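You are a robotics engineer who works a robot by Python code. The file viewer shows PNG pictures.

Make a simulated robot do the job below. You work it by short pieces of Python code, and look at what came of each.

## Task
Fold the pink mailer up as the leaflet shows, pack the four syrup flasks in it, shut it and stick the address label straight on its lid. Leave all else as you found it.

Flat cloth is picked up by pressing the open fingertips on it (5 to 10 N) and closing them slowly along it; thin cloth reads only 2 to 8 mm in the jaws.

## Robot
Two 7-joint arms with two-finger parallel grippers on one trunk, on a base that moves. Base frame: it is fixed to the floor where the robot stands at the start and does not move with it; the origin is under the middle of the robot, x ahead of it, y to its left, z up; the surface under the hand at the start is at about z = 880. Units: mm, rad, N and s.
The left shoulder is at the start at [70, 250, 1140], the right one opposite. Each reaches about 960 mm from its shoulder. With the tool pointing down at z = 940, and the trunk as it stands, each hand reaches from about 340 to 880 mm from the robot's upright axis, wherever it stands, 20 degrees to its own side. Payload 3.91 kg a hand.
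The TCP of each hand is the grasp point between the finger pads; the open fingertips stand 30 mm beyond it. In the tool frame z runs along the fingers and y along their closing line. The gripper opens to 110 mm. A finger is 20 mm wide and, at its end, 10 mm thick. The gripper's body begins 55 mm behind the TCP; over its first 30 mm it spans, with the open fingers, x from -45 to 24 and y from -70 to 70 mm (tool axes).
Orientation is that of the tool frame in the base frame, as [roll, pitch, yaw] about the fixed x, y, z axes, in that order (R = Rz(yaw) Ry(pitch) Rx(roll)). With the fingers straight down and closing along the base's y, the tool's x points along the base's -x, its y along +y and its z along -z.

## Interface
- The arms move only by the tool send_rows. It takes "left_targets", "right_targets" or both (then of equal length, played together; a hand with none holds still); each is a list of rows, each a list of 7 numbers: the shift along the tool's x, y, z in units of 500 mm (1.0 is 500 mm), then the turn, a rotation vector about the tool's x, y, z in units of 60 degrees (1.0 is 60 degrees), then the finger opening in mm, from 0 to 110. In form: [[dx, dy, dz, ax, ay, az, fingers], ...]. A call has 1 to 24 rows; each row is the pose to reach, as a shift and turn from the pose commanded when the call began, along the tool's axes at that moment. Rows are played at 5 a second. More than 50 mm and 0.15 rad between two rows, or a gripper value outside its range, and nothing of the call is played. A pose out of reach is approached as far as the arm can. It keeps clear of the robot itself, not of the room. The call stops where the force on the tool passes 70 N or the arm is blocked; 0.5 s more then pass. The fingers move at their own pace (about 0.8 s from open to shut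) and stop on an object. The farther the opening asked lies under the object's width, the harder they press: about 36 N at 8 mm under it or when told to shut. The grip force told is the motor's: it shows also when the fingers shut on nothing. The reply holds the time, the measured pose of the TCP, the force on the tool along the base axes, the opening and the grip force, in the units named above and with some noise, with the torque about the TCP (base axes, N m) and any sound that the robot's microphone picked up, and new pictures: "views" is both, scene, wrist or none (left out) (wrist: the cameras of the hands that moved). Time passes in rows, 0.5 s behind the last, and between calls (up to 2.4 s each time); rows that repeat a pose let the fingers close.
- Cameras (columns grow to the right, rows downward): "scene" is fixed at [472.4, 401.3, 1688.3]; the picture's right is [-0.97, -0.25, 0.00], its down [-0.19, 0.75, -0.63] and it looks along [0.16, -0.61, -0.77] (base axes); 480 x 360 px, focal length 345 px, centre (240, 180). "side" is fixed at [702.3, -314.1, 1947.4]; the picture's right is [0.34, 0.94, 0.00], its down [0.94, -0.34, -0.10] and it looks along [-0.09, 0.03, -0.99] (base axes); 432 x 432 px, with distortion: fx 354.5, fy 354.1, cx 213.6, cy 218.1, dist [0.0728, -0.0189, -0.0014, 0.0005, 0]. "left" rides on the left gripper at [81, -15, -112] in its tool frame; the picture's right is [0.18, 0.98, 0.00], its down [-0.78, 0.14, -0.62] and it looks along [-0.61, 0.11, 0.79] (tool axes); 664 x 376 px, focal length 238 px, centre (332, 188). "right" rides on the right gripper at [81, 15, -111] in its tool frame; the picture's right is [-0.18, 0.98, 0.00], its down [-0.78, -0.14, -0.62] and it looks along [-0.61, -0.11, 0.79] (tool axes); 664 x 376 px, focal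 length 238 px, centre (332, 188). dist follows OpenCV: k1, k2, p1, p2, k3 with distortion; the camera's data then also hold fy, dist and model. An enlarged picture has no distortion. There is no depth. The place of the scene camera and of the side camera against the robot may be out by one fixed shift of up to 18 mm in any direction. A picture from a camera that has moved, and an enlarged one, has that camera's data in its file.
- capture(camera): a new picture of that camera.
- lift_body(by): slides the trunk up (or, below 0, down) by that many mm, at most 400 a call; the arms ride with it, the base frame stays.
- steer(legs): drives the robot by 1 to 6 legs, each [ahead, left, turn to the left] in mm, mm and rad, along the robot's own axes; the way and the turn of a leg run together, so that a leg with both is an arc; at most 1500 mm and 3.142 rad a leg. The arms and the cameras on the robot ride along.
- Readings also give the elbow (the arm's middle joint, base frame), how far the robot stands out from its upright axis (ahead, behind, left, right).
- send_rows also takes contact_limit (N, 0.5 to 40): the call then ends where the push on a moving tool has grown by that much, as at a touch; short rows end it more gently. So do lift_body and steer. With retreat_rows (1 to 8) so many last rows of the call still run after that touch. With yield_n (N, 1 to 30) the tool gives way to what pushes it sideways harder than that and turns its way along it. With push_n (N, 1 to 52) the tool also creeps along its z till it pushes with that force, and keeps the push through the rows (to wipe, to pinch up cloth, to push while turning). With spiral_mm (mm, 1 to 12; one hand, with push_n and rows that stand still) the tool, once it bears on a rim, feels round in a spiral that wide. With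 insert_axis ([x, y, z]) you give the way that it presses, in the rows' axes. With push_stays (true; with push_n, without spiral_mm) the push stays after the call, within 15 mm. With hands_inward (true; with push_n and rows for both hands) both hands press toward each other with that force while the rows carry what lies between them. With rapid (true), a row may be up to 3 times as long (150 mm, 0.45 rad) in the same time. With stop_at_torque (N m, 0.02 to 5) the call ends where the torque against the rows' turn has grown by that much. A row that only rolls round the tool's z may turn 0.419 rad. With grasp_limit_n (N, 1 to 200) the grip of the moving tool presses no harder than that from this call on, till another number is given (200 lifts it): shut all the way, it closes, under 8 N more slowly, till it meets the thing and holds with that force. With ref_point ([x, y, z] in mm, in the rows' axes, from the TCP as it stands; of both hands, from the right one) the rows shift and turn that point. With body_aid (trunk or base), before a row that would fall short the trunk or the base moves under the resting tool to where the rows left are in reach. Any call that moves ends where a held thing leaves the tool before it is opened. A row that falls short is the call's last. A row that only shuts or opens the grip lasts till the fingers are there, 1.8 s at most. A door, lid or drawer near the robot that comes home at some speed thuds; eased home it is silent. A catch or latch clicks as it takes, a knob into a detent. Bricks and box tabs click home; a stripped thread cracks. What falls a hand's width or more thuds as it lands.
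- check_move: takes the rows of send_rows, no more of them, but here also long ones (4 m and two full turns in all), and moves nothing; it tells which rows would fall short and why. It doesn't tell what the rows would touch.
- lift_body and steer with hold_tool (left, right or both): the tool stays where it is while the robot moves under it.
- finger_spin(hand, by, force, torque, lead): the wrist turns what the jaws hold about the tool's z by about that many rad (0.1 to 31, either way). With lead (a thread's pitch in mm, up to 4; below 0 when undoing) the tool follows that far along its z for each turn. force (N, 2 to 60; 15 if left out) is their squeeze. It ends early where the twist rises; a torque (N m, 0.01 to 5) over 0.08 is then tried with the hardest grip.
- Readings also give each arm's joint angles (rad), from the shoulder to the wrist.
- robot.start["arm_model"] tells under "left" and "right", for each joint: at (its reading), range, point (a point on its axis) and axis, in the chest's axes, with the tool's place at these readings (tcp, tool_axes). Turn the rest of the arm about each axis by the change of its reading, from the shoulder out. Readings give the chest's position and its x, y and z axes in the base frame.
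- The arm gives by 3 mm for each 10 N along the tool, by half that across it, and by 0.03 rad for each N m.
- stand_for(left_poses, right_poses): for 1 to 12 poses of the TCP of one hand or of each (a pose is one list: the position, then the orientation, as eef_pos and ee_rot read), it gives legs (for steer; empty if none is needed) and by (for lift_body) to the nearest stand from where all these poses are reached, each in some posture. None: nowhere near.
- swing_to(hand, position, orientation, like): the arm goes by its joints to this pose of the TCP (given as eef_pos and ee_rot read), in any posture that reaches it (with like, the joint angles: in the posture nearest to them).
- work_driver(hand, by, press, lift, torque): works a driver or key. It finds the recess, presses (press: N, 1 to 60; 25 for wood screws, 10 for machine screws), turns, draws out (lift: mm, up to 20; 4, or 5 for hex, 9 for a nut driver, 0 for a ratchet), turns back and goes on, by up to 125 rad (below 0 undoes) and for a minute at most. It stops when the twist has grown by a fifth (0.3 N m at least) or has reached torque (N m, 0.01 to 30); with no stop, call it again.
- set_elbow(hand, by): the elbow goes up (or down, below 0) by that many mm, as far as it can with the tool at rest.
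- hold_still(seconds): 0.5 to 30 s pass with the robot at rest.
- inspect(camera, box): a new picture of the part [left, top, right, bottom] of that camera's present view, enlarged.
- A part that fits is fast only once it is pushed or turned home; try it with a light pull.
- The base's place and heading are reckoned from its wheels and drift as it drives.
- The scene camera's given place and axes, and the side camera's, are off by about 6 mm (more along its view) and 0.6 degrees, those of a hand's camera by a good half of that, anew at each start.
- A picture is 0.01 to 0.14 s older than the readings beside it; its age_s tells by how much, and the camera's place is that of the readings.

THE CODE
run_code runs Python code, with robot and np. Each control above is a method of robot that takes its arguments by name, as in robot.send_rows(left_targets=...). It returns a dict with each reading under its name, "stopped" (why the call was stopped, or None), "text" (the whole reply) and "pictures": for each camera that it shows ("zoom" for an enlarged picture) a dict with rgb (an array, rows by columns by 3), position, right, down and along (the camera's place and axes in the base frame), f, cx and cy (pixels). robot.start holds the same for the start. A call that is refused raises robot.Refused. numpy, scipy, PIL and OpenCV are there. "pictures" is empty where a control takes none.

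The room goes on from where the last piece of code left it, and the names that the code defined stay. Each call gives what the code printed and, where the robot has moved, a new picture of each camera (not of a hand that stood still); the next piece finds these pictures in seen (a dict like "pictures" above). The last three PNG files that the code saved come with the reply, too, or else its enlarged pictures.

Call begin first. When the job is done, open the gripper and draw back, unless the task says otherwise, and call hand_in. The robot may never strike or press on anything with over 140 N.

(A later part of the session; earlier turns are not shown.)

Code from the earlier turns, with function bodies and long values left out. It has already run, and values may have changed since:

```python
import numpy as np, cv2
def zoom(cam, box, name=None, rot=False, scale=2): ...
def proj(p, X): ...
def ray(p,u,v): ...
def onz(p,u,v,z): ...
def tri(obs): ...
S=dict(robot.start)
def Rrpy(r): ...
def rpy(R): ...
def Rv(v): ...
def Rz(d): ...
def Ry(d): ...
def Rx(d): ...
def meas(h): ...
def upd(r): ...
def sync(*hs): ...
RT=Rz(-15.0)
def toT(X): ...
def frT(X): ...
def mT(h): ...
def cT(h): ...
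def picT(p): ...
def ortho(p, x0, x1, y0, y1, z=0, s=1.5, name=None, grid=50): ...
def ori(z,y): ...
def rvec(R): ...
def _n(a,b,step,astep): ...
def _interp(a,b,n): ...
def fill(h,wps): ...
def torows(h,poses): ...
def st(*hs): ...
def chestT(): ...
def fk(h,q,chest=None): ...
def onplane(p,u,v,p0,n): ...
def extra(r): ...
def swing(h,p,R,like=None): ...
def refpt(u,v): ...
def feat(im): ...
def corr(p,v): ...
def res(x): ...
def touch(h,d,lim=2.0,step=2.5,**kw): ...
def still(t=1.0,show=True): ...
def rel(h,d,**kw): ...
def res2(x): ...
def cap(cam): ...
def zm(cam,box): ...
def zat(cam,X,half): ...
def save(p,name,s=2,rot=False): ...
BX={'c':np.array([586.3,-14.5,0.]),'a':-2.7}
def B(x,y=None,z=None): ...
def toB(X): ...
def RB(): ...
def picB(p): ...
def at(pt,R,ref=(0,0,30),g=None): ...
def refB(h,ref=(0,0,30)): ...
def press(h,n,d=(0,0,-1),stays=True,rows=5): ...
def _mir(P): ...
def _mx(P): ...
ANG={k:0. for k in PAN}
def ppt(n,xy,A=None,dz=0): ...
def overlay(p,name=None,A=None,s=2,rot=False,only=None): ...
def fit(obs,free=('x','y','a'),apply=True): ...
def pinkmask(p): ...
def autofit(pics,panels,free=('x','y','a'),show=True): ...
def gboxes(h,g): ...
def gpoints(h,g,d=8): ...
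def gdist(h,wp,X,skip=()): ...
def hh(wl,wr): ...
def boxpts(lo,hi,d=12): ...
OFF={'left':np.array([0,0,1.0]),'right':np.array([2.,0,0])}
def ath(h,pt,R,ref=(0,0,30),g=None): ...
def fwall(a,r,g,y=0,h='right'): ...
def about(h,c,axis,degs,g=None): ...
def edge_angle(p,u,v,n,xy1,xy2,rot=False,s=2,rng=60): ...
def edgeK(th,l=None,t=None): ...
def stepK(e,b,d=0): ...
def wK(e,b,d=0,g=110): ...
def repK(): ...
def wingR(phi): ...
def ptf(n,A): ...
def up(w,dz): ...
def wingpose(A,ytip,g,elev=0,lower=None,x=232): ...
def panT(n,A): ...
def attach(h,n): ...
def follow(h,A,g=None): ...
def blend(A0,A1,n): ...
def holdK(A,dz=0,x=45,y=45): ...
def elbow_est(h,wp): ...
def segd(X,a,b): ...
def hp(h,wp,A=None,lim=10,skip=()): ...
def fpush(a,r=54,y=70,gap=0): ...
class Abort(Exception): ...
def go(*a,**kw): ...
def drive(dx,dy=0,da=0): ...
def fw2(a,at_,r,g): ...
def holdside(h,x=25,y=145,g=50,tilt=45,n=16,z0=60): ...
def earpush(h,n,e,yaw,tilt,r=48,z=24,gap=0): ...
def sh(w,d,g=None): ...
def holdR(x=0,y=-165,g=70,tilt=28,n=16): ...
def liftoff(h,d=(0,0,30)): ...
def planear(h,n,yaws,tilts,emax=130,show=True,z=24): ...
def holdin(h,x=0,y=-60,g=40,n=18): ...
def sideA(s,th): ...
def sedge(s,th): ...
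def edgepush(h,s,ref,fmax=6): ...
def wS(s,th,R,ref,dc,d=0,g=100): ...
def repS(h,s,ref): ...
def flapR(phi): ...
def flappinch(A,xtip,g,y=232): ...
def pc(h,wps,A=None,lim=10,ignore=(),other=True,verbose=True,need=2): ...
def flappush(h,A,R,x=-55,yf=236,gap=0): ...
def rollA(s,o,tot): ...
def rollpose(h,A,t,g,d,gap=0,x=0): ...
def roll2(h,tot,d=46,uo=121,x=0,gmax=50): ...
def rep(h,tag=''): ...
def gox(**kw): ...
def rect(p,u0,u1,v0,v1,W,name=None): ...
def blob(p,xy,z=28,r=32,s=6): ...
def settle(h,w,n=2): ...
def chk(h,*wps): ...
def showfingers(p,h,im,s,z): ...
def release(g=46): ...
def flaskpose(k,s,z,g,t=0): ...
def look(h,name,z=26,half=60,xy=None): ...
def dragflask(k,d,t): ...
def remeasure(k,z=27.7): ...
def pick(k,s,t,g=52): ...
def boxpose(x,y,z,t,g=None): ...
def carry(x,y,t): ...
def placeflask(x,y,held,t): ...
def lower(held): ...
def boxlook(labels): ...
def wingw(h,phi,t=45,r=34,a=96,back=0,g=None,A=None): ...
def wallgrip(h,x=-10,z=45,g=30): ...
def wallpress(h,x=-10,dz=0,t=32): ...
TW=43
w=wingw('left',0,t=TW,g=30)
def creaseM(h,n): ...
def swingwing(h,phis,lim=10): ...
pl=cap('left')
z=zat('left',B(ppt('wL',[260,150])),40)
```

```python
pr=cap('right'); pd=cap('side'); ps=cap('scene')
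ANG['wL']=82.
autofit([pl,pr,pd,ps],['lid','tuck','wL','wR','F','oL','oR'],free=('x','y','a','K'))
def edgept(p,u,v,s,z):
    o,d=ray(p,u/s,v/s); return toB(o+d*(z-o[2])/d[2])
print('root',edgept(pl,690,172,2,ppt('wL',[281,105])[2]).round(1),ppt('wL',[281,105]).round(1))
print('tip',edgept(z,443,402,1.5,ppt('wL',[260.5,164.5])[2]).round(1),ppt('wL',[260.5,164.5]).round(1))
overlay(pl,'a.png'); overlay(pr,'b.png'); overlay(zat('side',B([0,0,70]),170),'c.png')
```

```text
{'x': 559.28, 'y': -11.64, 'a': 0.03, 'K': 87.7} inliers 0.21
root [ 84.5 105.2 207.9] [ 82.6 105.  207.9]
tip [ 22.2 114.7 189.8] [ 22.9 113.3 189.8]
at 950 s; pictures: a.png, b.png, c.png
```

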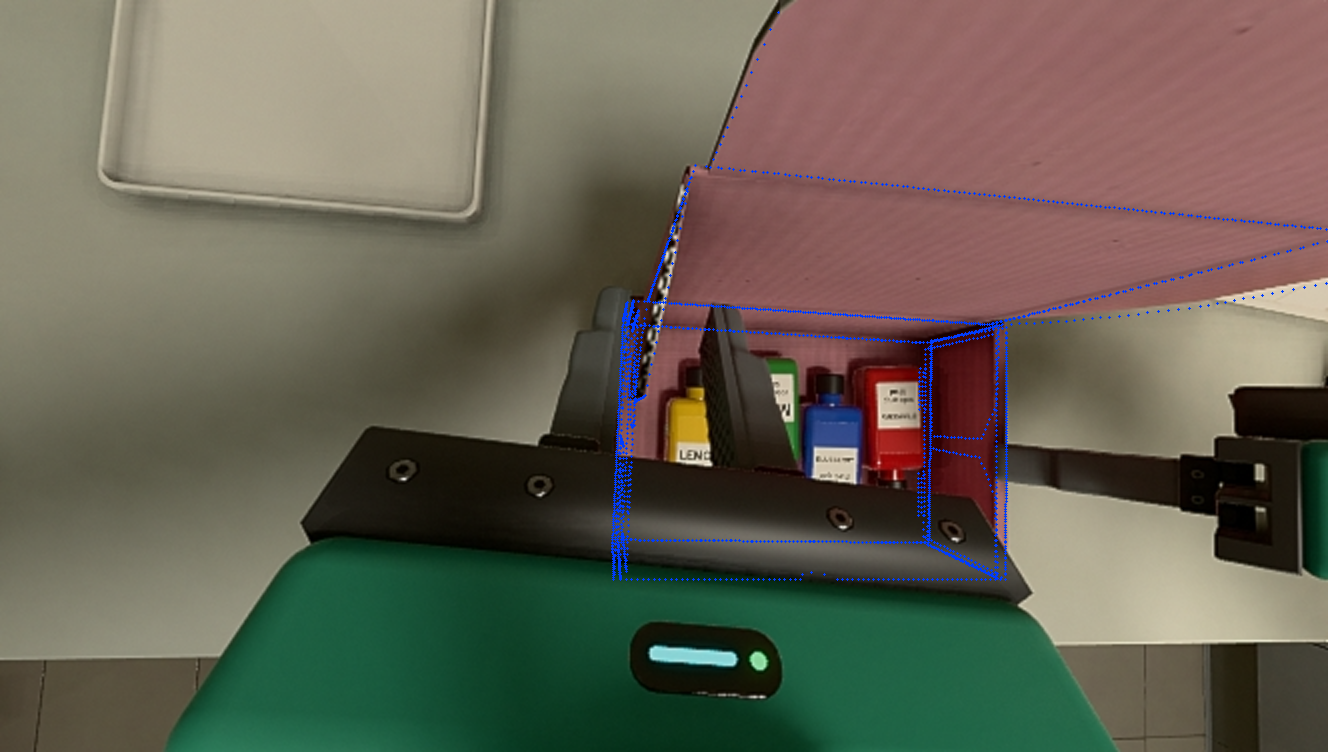

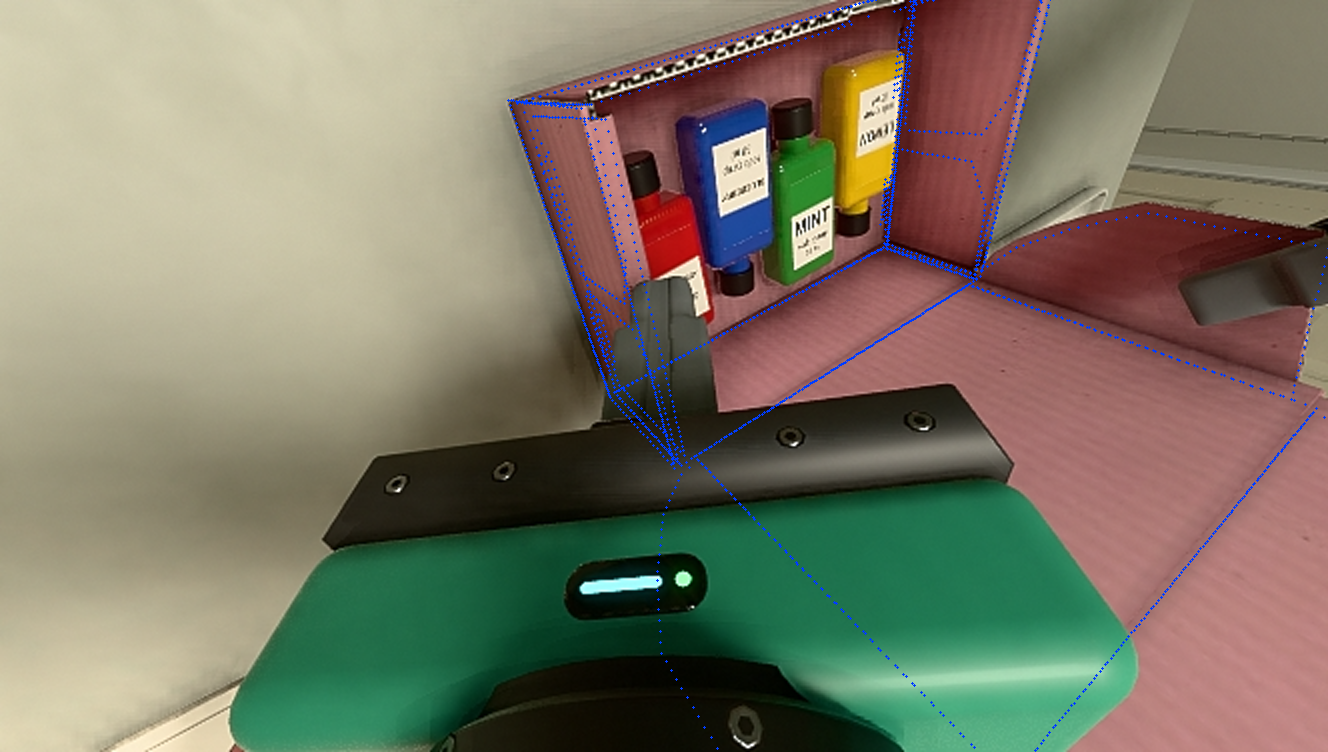

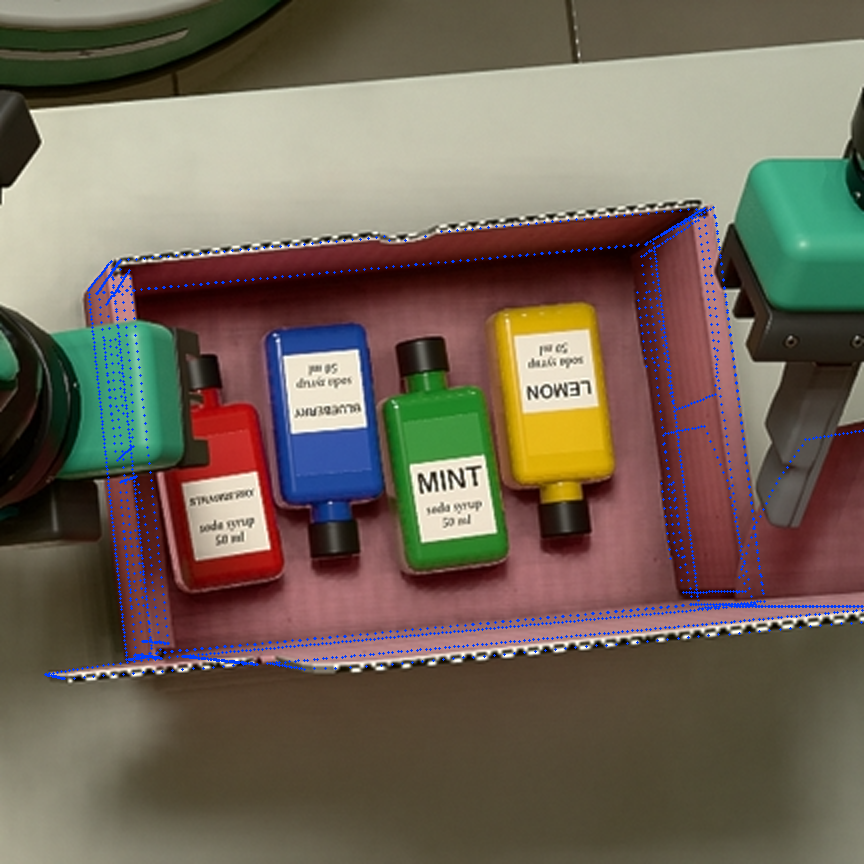

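```python
ANG['wL']=81.; TW=47; OFF['left']=np.array([0.5,0.5,1.])
w_=wingw('left',132,t=TW,g=3); print(hp('left',w_,dict(ANG,wL=132),lim=20),hh(w_,(*cT('right'),0)))
w=wingw('left',81,t=TW); go(L=w,step=5,quiet=True,hold=1); settle('left',w)
chk('left',*[wingw('left',p,t=TW) for p in(100,115,132)])
gox(L=(None,None,0),hold=4,quiet=True,resync=0); rep('left')
swingwing('left',[100,115,125,131])
print(S['left_joint angles'])
swingwing('left',[112,95,87])
gox(L=(None,None,26),hold=3,quiet=True); rep('left')
pl=cap('left'); overlay(pl,'a.png')
z=zat('left',B(ppt('wL',[270,135])),55); overlay(z,'b.png',s=1.5)
```

```text
{'lid': (12.1, 'f+'), 'tuck': (12.6, 'rail'), 'wL': (1.4, 'f+')} (61.8, 'wrist', 'rail')
every row is in reach
 [ 48.3 111.9 169.4] [1.8 1.8 1.5] [-0.2 -1.1 11.7] w 2.1 gf []
(100, -0.03) [ 48.  101.1 170.2] [-0.3  2.4  0.9] [-1.1 -2.  10.7] w 2.1 gf []
(115, -0.08) [ 51.5  92.8 170. ] [1.  3.6 0.3] [-0.9 -2.7 12. ] w 2.1 gf []
(125, -0.161) [ 52.4  86.7 169.8] [-0.4  5.   2.4] [-0.9 -2.8 11. ] w 2.1 gf []
(131, -0.151) [ 55.8  84.4 169.3] [1.1 5.2 2.1] [-0.4 -3.5 11.2] w 2.1 gf []
[1.775, 0.241, -1.731, 1.588, -2.082, 1.827, 1.977]
(112, -0.09) [ 50.   94.4 169. ] [2.4 3.3 0.6] [-0.5 -2.6 12.4] w 2.1 gf []
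(95, -0.02) [ 46.5 102.6 168. ] [ 3.1  1.4 -0.1] [-0.1 -2.3 11. ] w 2.1 gf []
(87, 0.027) [ 47.8 107.9 168.4] [1.5 1.1 1.8] [-1.  -2.3 11.5] w 2.1 gf []
 [ 46.9 106.6 168.3] [-0.3 -0.5 -0.6] [-0.5 -2.5 12.8] w 26.1 gf []
at 962 s; pictures: scene, left, side, a.png, b.png
```

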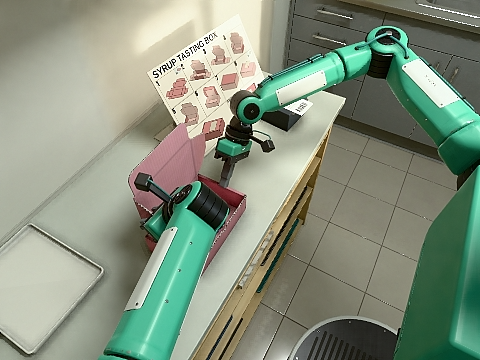

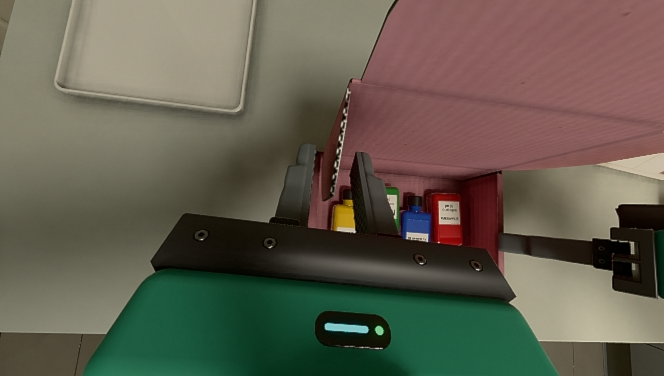

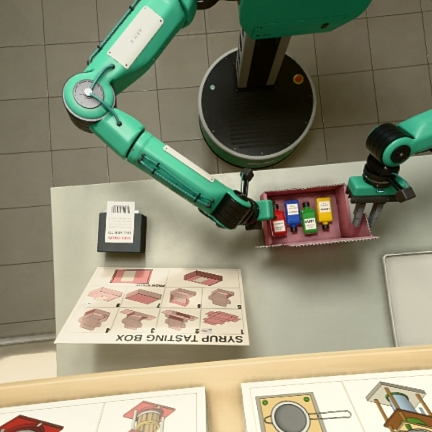

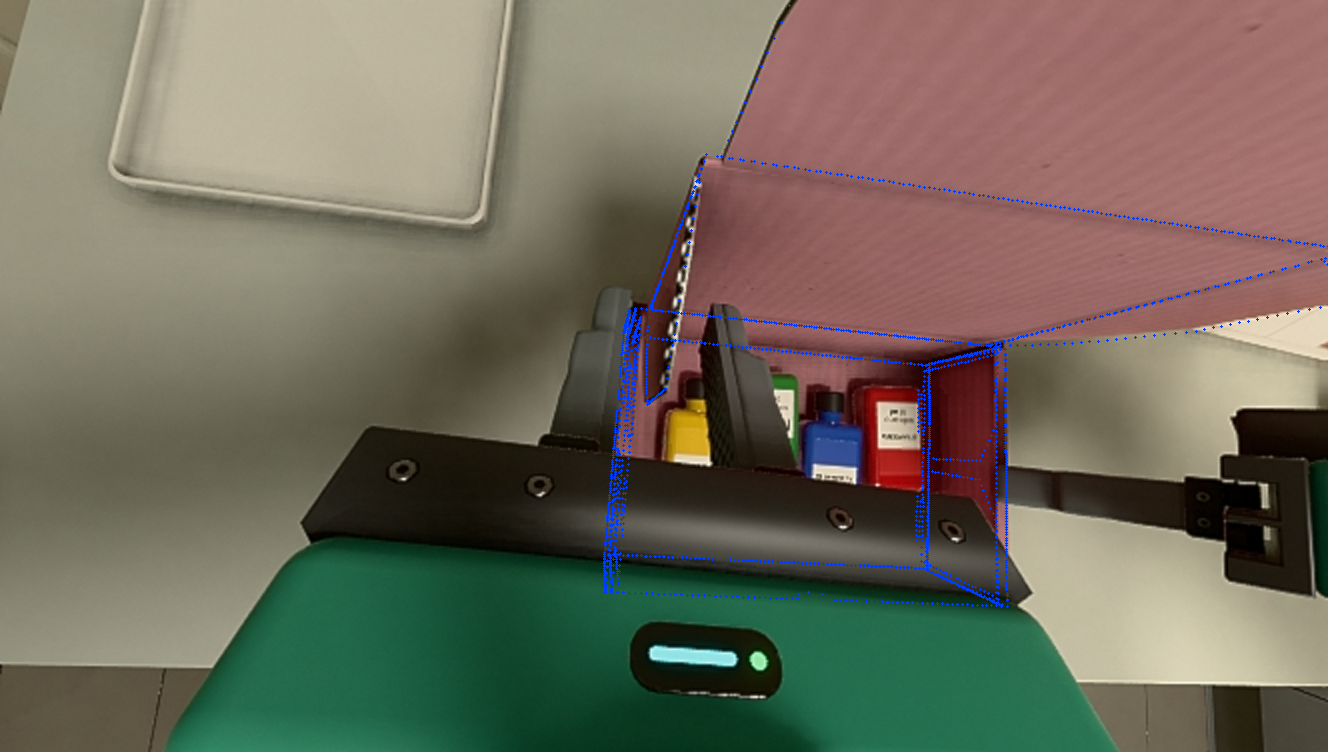

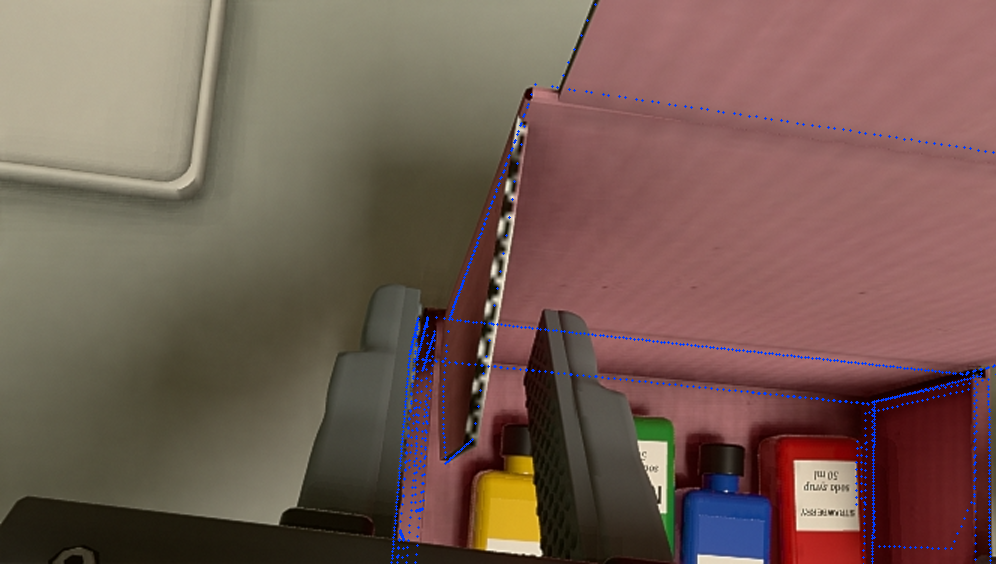

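```python
ANG['wL']=87.
go(L=wingw('left',87,t=TW,back=70),step=12,quiet=True)
wl=[sh(wallpress('left',x=-28,dz=110),[-30,20,0],26),(None,None,0),wallpress('left',x=-28,dz=40),wallpress('left',x=-28,dz=8)]
pc('left',wl)
if not chk('left',*wl): raise Abort('reach')
go(L=wl,quiet=True,hold=1); settle('left',wl[-1])
touch('left',[0,0,-14],lim=2.5,quiet=True); press('left',16,rows=4); print(refB('left',(0,8,30)).round(1))
liftoff('right',(0,-5,30))
wr=[sh(wallpress('right',dz=110),[-10,-70,0],0),sh(wingw('right',0,t=TW,back=70,g=30),[-40,0,0]),wingw('right',0,t=TW,back=50,g=30)]
pc('right',wr)
if not chk('right',*wr,*[wingw('right',p,t=TW) for p in(0,30,60,80,100,115,131)]): raise Abort('reach')
go(R=wr,hold=1); print(S['right_joint angles'])
wlh=(*cT('left'),0)
for phi in(0,45,90,110,131):
    w_=wingw('right',phi,t=TW,g=3); print(phi,hp('right',w_,dict(ANG,wR=phi),lim=18),hh(wlh,w_))
pr=cap('right'); overlay(pr,'a.png'); pl=cap('left'); overlay(pl,'b.png')
```

```text
path left {'oL': (9.6, 'f+', 3), 'sL': (9.6, 'f+', 3)}
every row is in reach
   > stopped in row 6 (left hand): the force on the tool changed by as much as was asked; the commanded pose now lies on the row's line, as far along as the tool got
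L p=[531.2 112.2 101. ] z=[0.01, -0.53, -0.85] y=[0.0, 0.85, -0.53] F=[ 0.2  0.8 15.7] M=[-0.09, 0.01, 0.02] w=0.0 gf=27.9 elb=[301.3 501.9 304.1]
[-27.8 114.6  71.3]
path right {}
every row is in reach
R p=[ 641.9 -207.6  218.4] z=[-0.03, 0.73, -0.68] y=[-1.0, -0.0, 0.04] F=[-1.1  0.3 -0.1] M=[0.03, -0.04, 0.01] w=29.9 gf=0.0 elb=[ 311.7 -504.8  301.8]
[1.567, 0.717, -1.422, 1.229, 2.251, -1.333, -1.089]
0 {'wR': (0.5, 'F+')} (235.0, 'rail', 'f+')
45 {'wR': (0.9, 'f-')} (213.1, 'rail', 'rail')
90 {'wR': (-0.3, 'f-')} (129.5, 'rail', 'rail')
110 {'wR': (-0.5, 'F-')} (96.2, 'rail', 'rail')
131 {'lid': (12.0, 'f+'), 'tuck': (13.9, 'rail'), 'wR': (-0.5, 'F-')} (27.6, 'rail', 'cam')
at 983 s; pictures: scene, right, left, side, a.png, b.png
```

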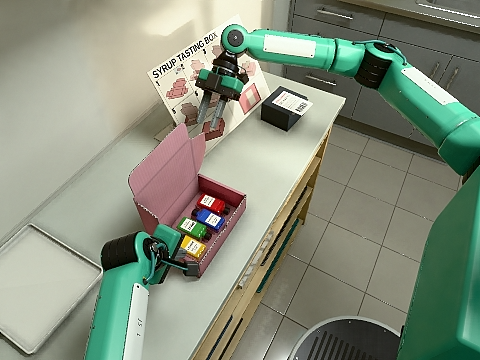

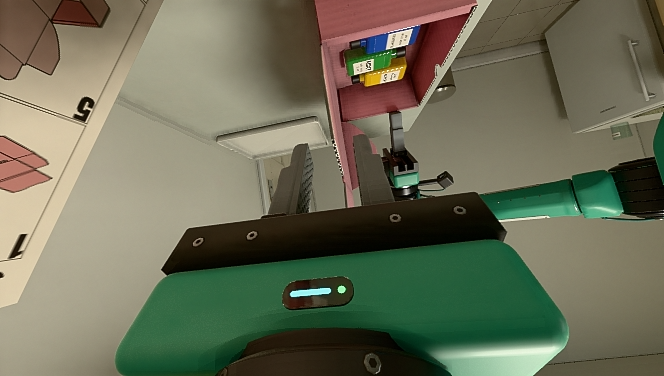

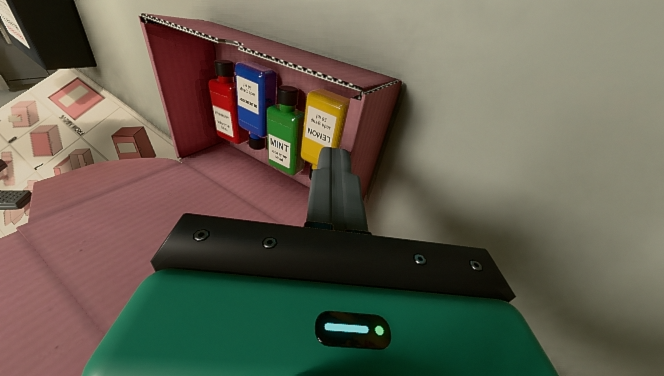

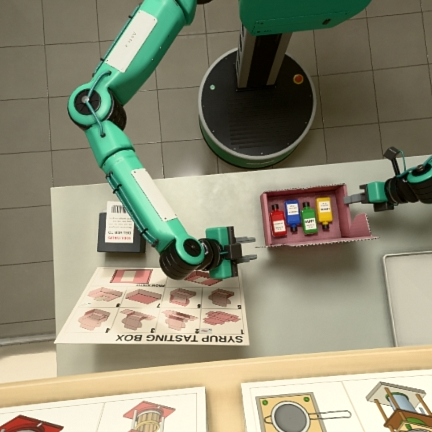

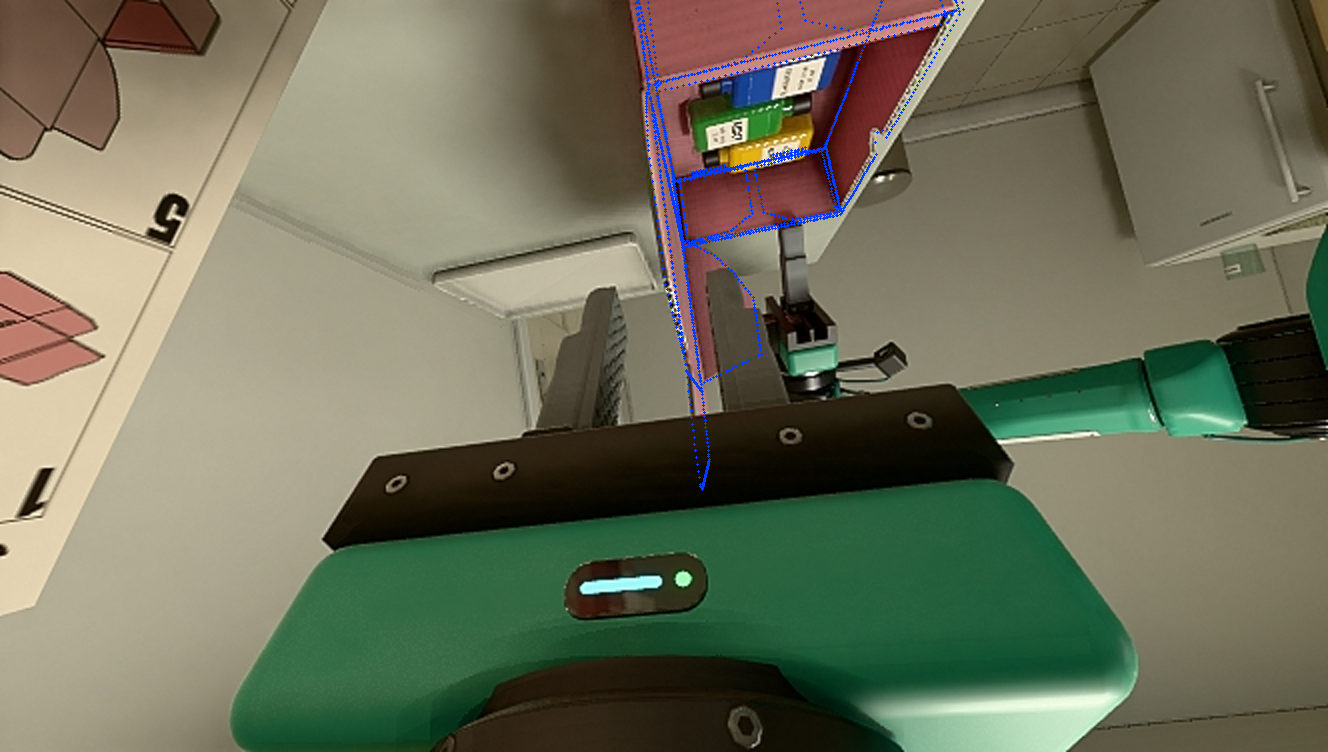

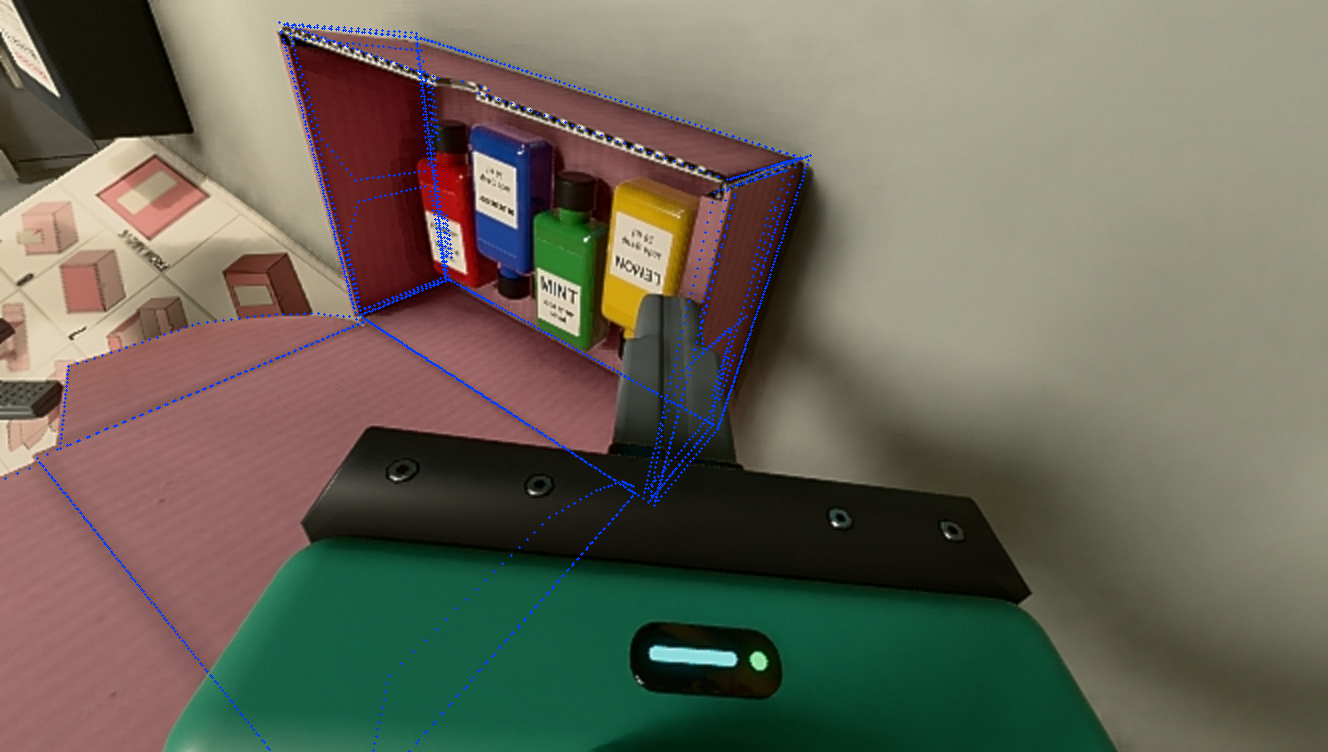

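```python
OFF['right']=np.array([1.5,1.0,0.])
w=wingw('right',0,t=TW,g=30); go(R=w,step=8,quiet=True,hold=1); print(settle('right',w)); rep('right')
gox(R=(None,None,0),hold=4,quiet=True,resync=0); st('right')
swingwing('right',[10,20,35,50,70,90])
print(S['right_joint angles'])
chk('right',*[wingw('right',p,t=TW) for p in(100,115,131)])
overlay(cap('right'),'b.png'); overlay(cap('left'),'a.png')
```

```text
[-0.1  0.4 -0.3]
 [  82.2 -137.7  165.2] [ 0.1 -0.4  0.3] [-0.3  0.8 15. ] w 29.9 gf [0.0, [0.74, -2.87, 11.85]]
R p=[ 642.3 -171.2  186. ] z=[-0.02, 0.73, -0.68] y=[-1.0, 0.0, 0.03] F=[1.8 1.9 2.1] M=[-0.24, -0.21, -0.08] w=2.0 gf=36.2 elb=[ 322.  -491.8  286.4]
(10, 0.034) [  75.9 -137.8  167.1] [0.5 0.1 0.5] [-1.1  0.9 15.2] w 2.0 gf [35.7, [1.43, 0.68, 0.98]]
(20, 0.034) [  69.6 -136.5  166.8] [ 1.7  1.5 -0.6] [-1.6  1.4 16.7] w 2.0 gf [36.1, [1.43, 0.68, 0.98]]
(35, 0.07) [  62.9 -132.3  166.8] [ 0.1  0.8 -1.1] [-1.4  1.3 16.1] w 2.0 gf [36.0, [1.43, 0.68, 0.98]]
(50, 0.125) [  57.1 -125.9  167.2] [-0.5  0.1 -1.6] [-1.3  0.8 15.2] w 2.0 gf [35.5, [1.43, 0.68, 0.98]]
(70, 0.075) [  50.3 -115.3  167.7] [-0.2  1.1 -0.2] [-0.7  1.2 16.2] w 2.0 gf [36.1, [1.43, 0.68, 0.98]]
(90, 0.01) [  49.3 -104.5  168.2] [0.3 0.8 0.3] [-0.3  0.8 18. ] w 2.0 gf [36.7, [1.43, 0.68, 0.98]]
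[1.775, 0.597, -1.758, 1.932, 0.915, -1.3, 1.48]
every row is in reach
at 993 s; pictures: scene, right, side, b.png, a.png
```

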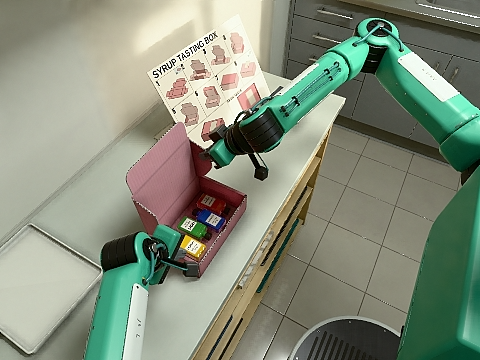

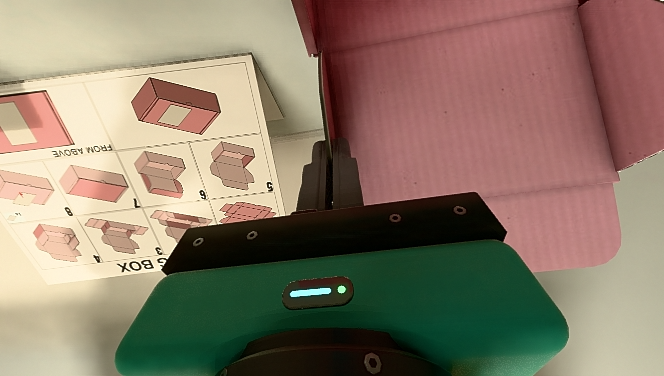

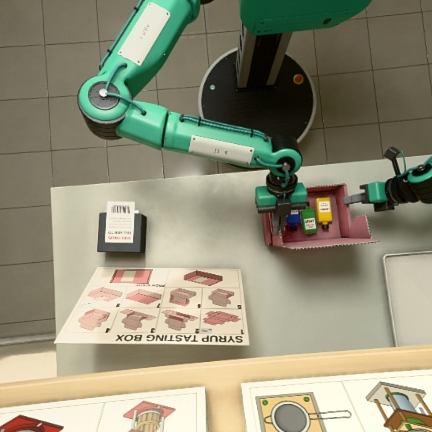

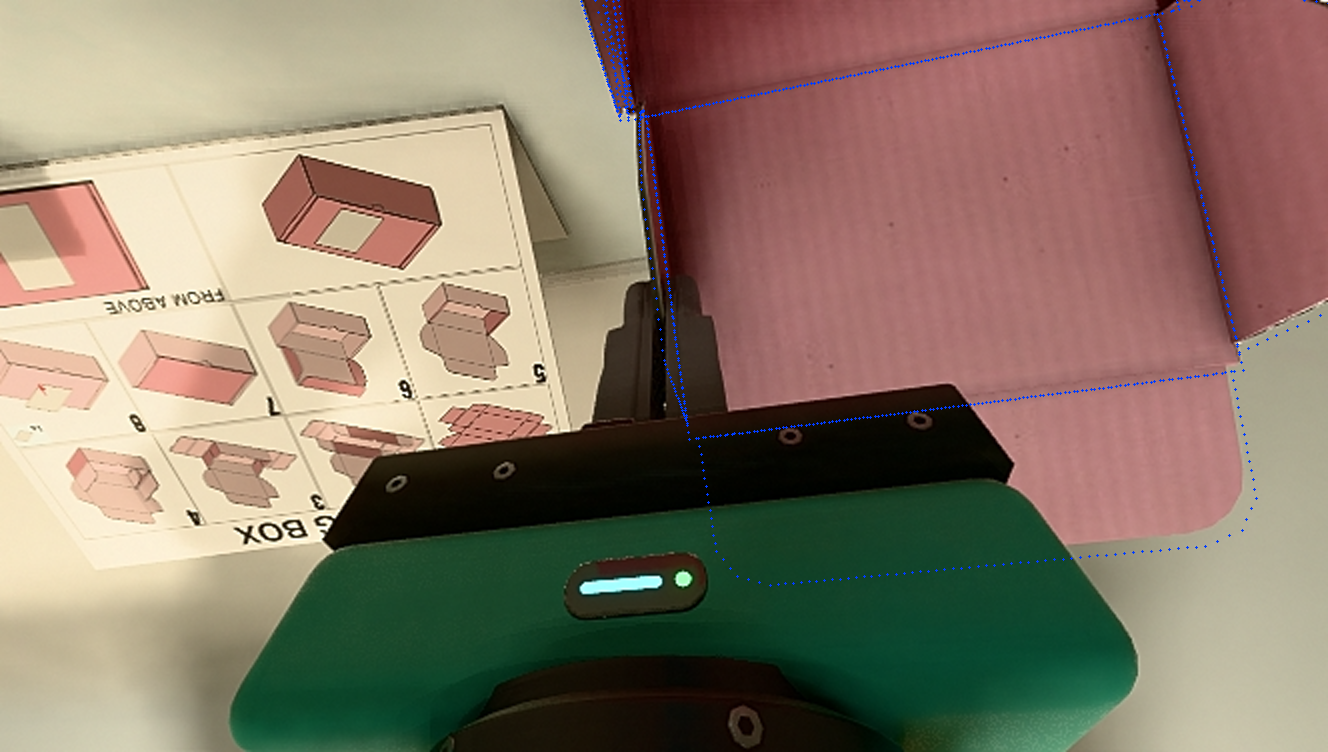

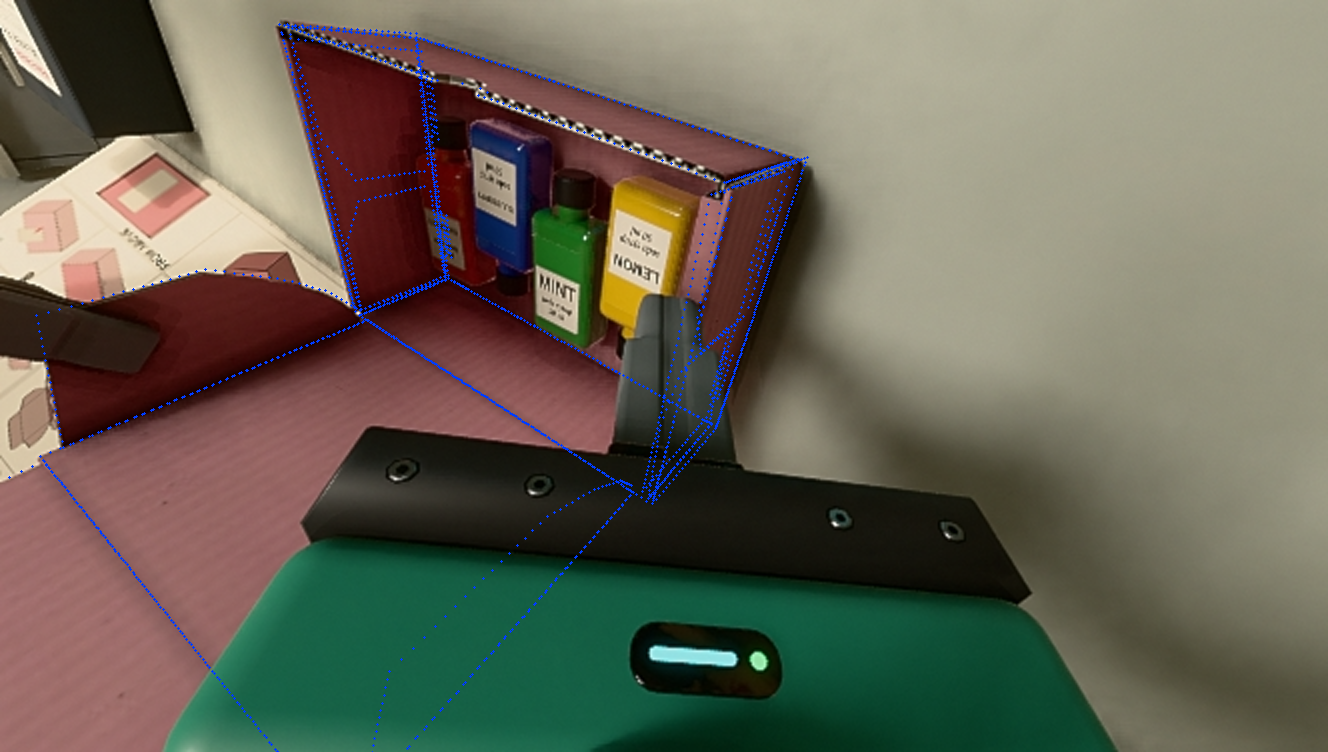

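```python
swingwing('right',[102,114,123,129])
swingwing('right',[112,96,87])
gox(R=(None,None,26),hold=3,quiet=True); rep('right')
pr=cap('right'); overlay(pr,'a.png')
z=zat('right',B(ppt('wR',[190,-135])),55); overlay(z,'b.png',s=1.5)
overlay(zat('side',B([50,-105,150]),70),'c.png')
```

```text
(102, 0.086) [ 49.3 -96.5 167.7] [-1.6 -0.8  0.9] [-1.5 -0.5 14.4] w 2.0 gf [36.1, [1.43, 0.68, 0.98]]
(114, 0.065) [ 50.5 -89.6 167.6] [ 0.1 -0.1  0.6] [-0.7 -0.5 15.4] w 2.0 gf [36.2, [1.43, 0.68, 0.98]]
(123, 0.063) [ 53.5 -85.2 168.1] [ 0.  -0.5  0.7] [-1.5 -0.4 16.4] w 2.0 gf [35.8, [1.43, 0.68, 0.98]]
(129, 0.047) [ 55.4 -82.8 168.2] [ 1.2 -1.2  0.8] [-1.1  1.4 18.3] w 2.0 gf [36.4, [1.43, 0.68, 0.98]]
(112, 0.052) [ 49.7 -89.4 167.3] [-0.1 -1.4  2.1] [-1.4 -1.2 15.8] w 2.0 gf [36.7, [1.43, 0.68, 0.98]]
(96, 0.053) [  48.3 -100.4  168. ] [ 1.3 -2.2  1.3] [-0.8  0.5 15.2] w 2.0 gf [36.1, [1.43, 0.68, 0.98]]
(87, 0.01) [  48.6 -105.3  166.7] [-0.4 -0.6  1.9] [-0.7  0.8 15.1] w 2.0 gf [36.5, [1.43, 0.68, 0.98]]
 [  48.2 -105.7  166.3] [ 0.4 -0.5  0.3] [-1.2  0.2 15. ] w 26.2 gf [0.1, [0.19, -0.15, 0.62]]
at 1000 s; pictures: scene, right, side, a.png, b.png, c.png
```

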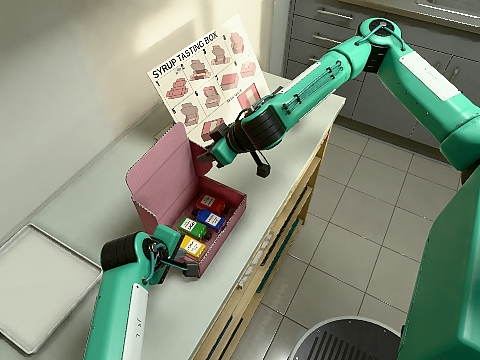

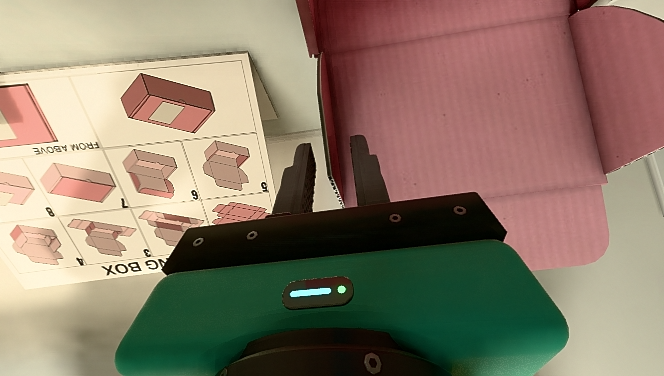

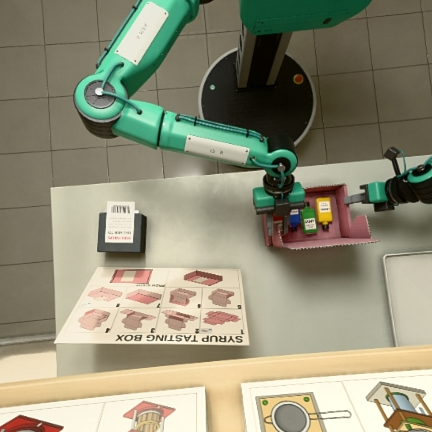

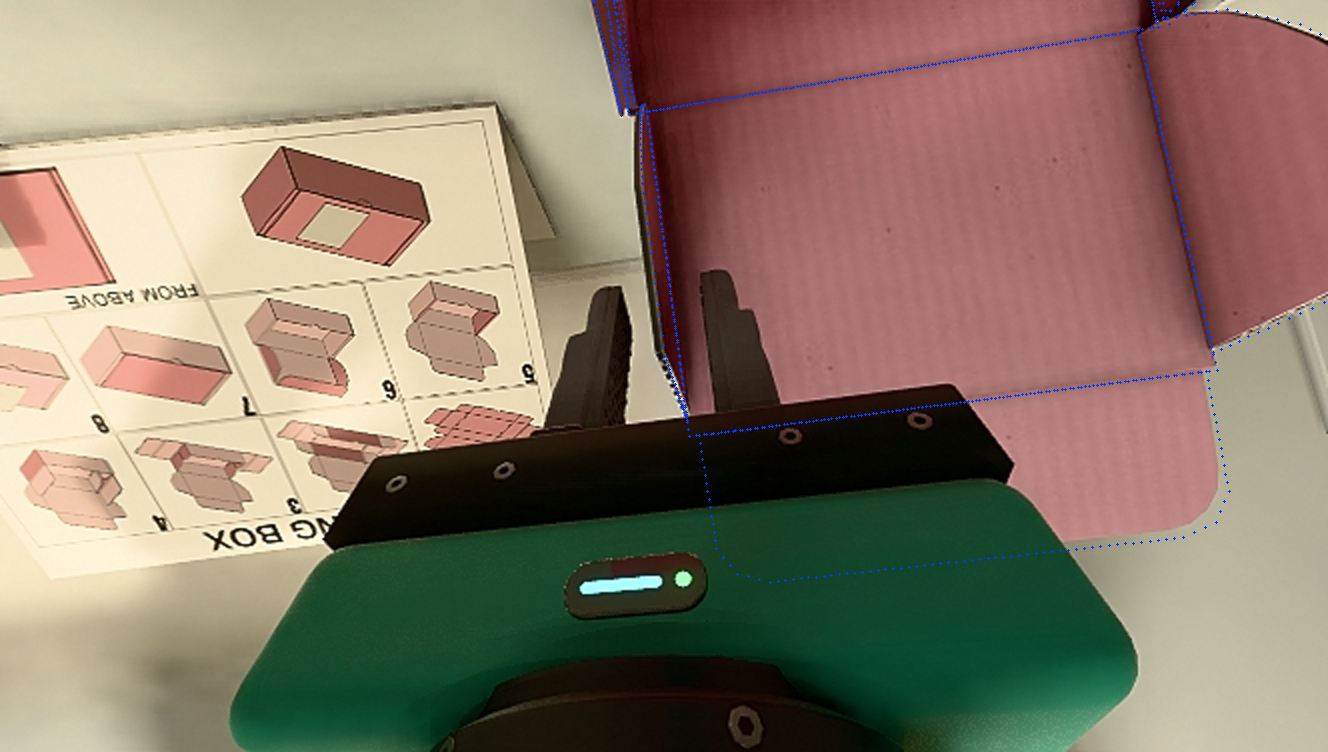

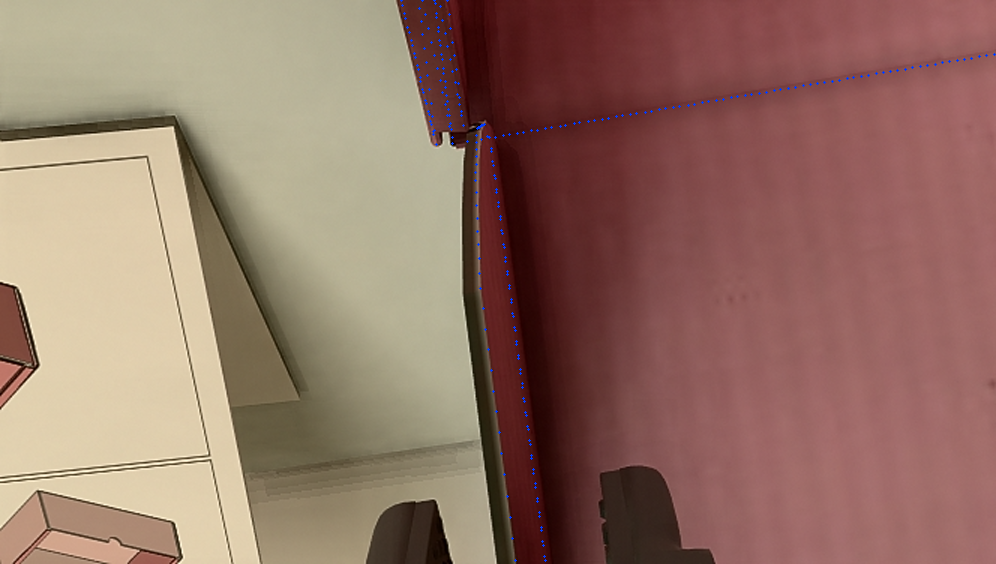

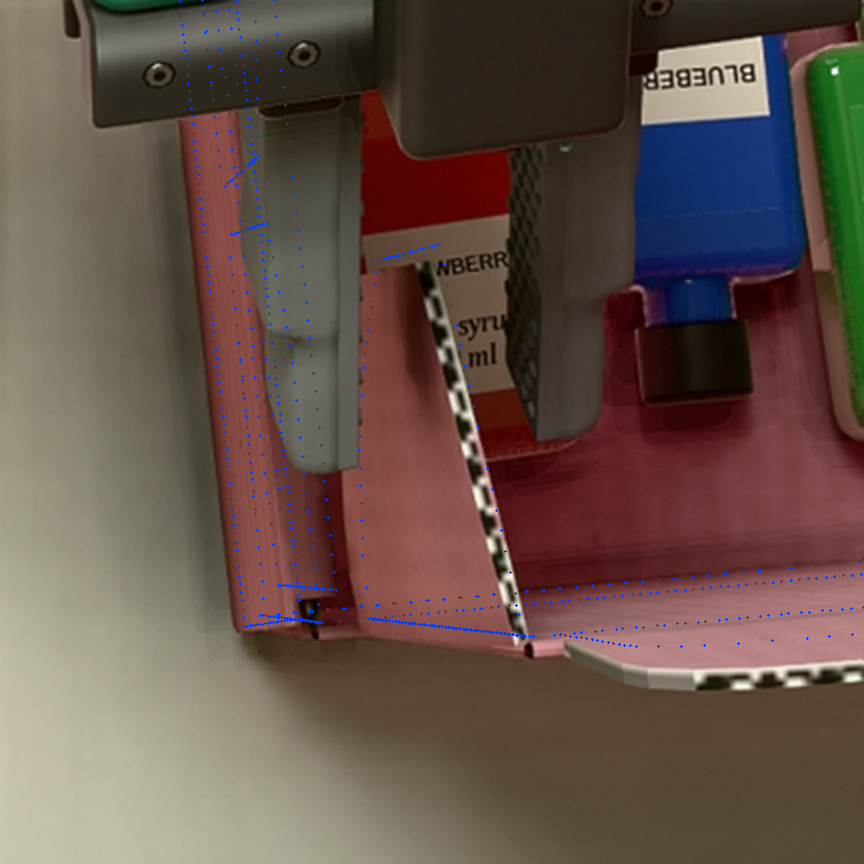

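```python
ANG['wR']=87.
go(R=wingw('right',87,t=TW,back=70),step=12,quiet=True)
def tuckw(phi,d=30,y=-15,back=0,g=None,A=None):
    A=dict(A or ANG,tuck=phi); Rp,_=ptf('tuck',A); e=Rp[:,0]; z=-e; x=np.array([0,-1.,0])
    R=np.stack([x,np.cross(z,x),z],1)
    return ath('right',ppt('tuck',[288+d,y],A)+e*back,R,(0,0,30),g)
ANG['tuck']=-3.; ANG['K']=87.0
p,R=cT('right')
wr=[(p+[-10,0,110],R,30),sh(tuckw(-3,back=75,g=30),[-40,-30,0]),tuckw(-3,back=50,g=30)]
pc('right',wr)
if not chk('right',*wr,*[tuckw(p) for p in(-3,30,60,85,110)]): raise Abort('reach')
go(R=wr,hold=1); print(S['right_joint angles'])
wlh=(*cT('left'),0)
for phi in(0,45,90,110):
    w_=tuckw(phi,g=3); print(phi,hp('right',w_,dict(ANG,tuck=phi),lim=18),hh(wlh,w_))
pr=cap('right'); overlay(pr,'a.png'); overlay(cap('scene'),'b.png')
```

```text
path right {}
every row is in reach
R p=[660.  -26.1 323.2] z=[-0.11, 0.0, -0.99] y=[-0.99, -0.0, 0.11] F=[0.2 0.1 0.2] M=[0.03, -0.0, -0.01] w=29.9 gf=0.1 elb=[ 383.1 -230.9  419.4]
[1.874, -0.014, -1.557, 0.623, 1.813, -1.901, -0.89]
0 {'tuck': (0.0, 'f+')} (141.4, 'rail', 'f+')
45 {'tuck': (0.4, 'F+')} (109.1, 'rail', 'rail')
90 {'tuck': (1.4, 'f+')} (62.7, 'rail', 'nub')
110 {'tuck': (1.1, 'F-')} (61.7, 'rail', 'nub')
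at 1006 s; pictures: scene, right, side, a.png, b.png
```

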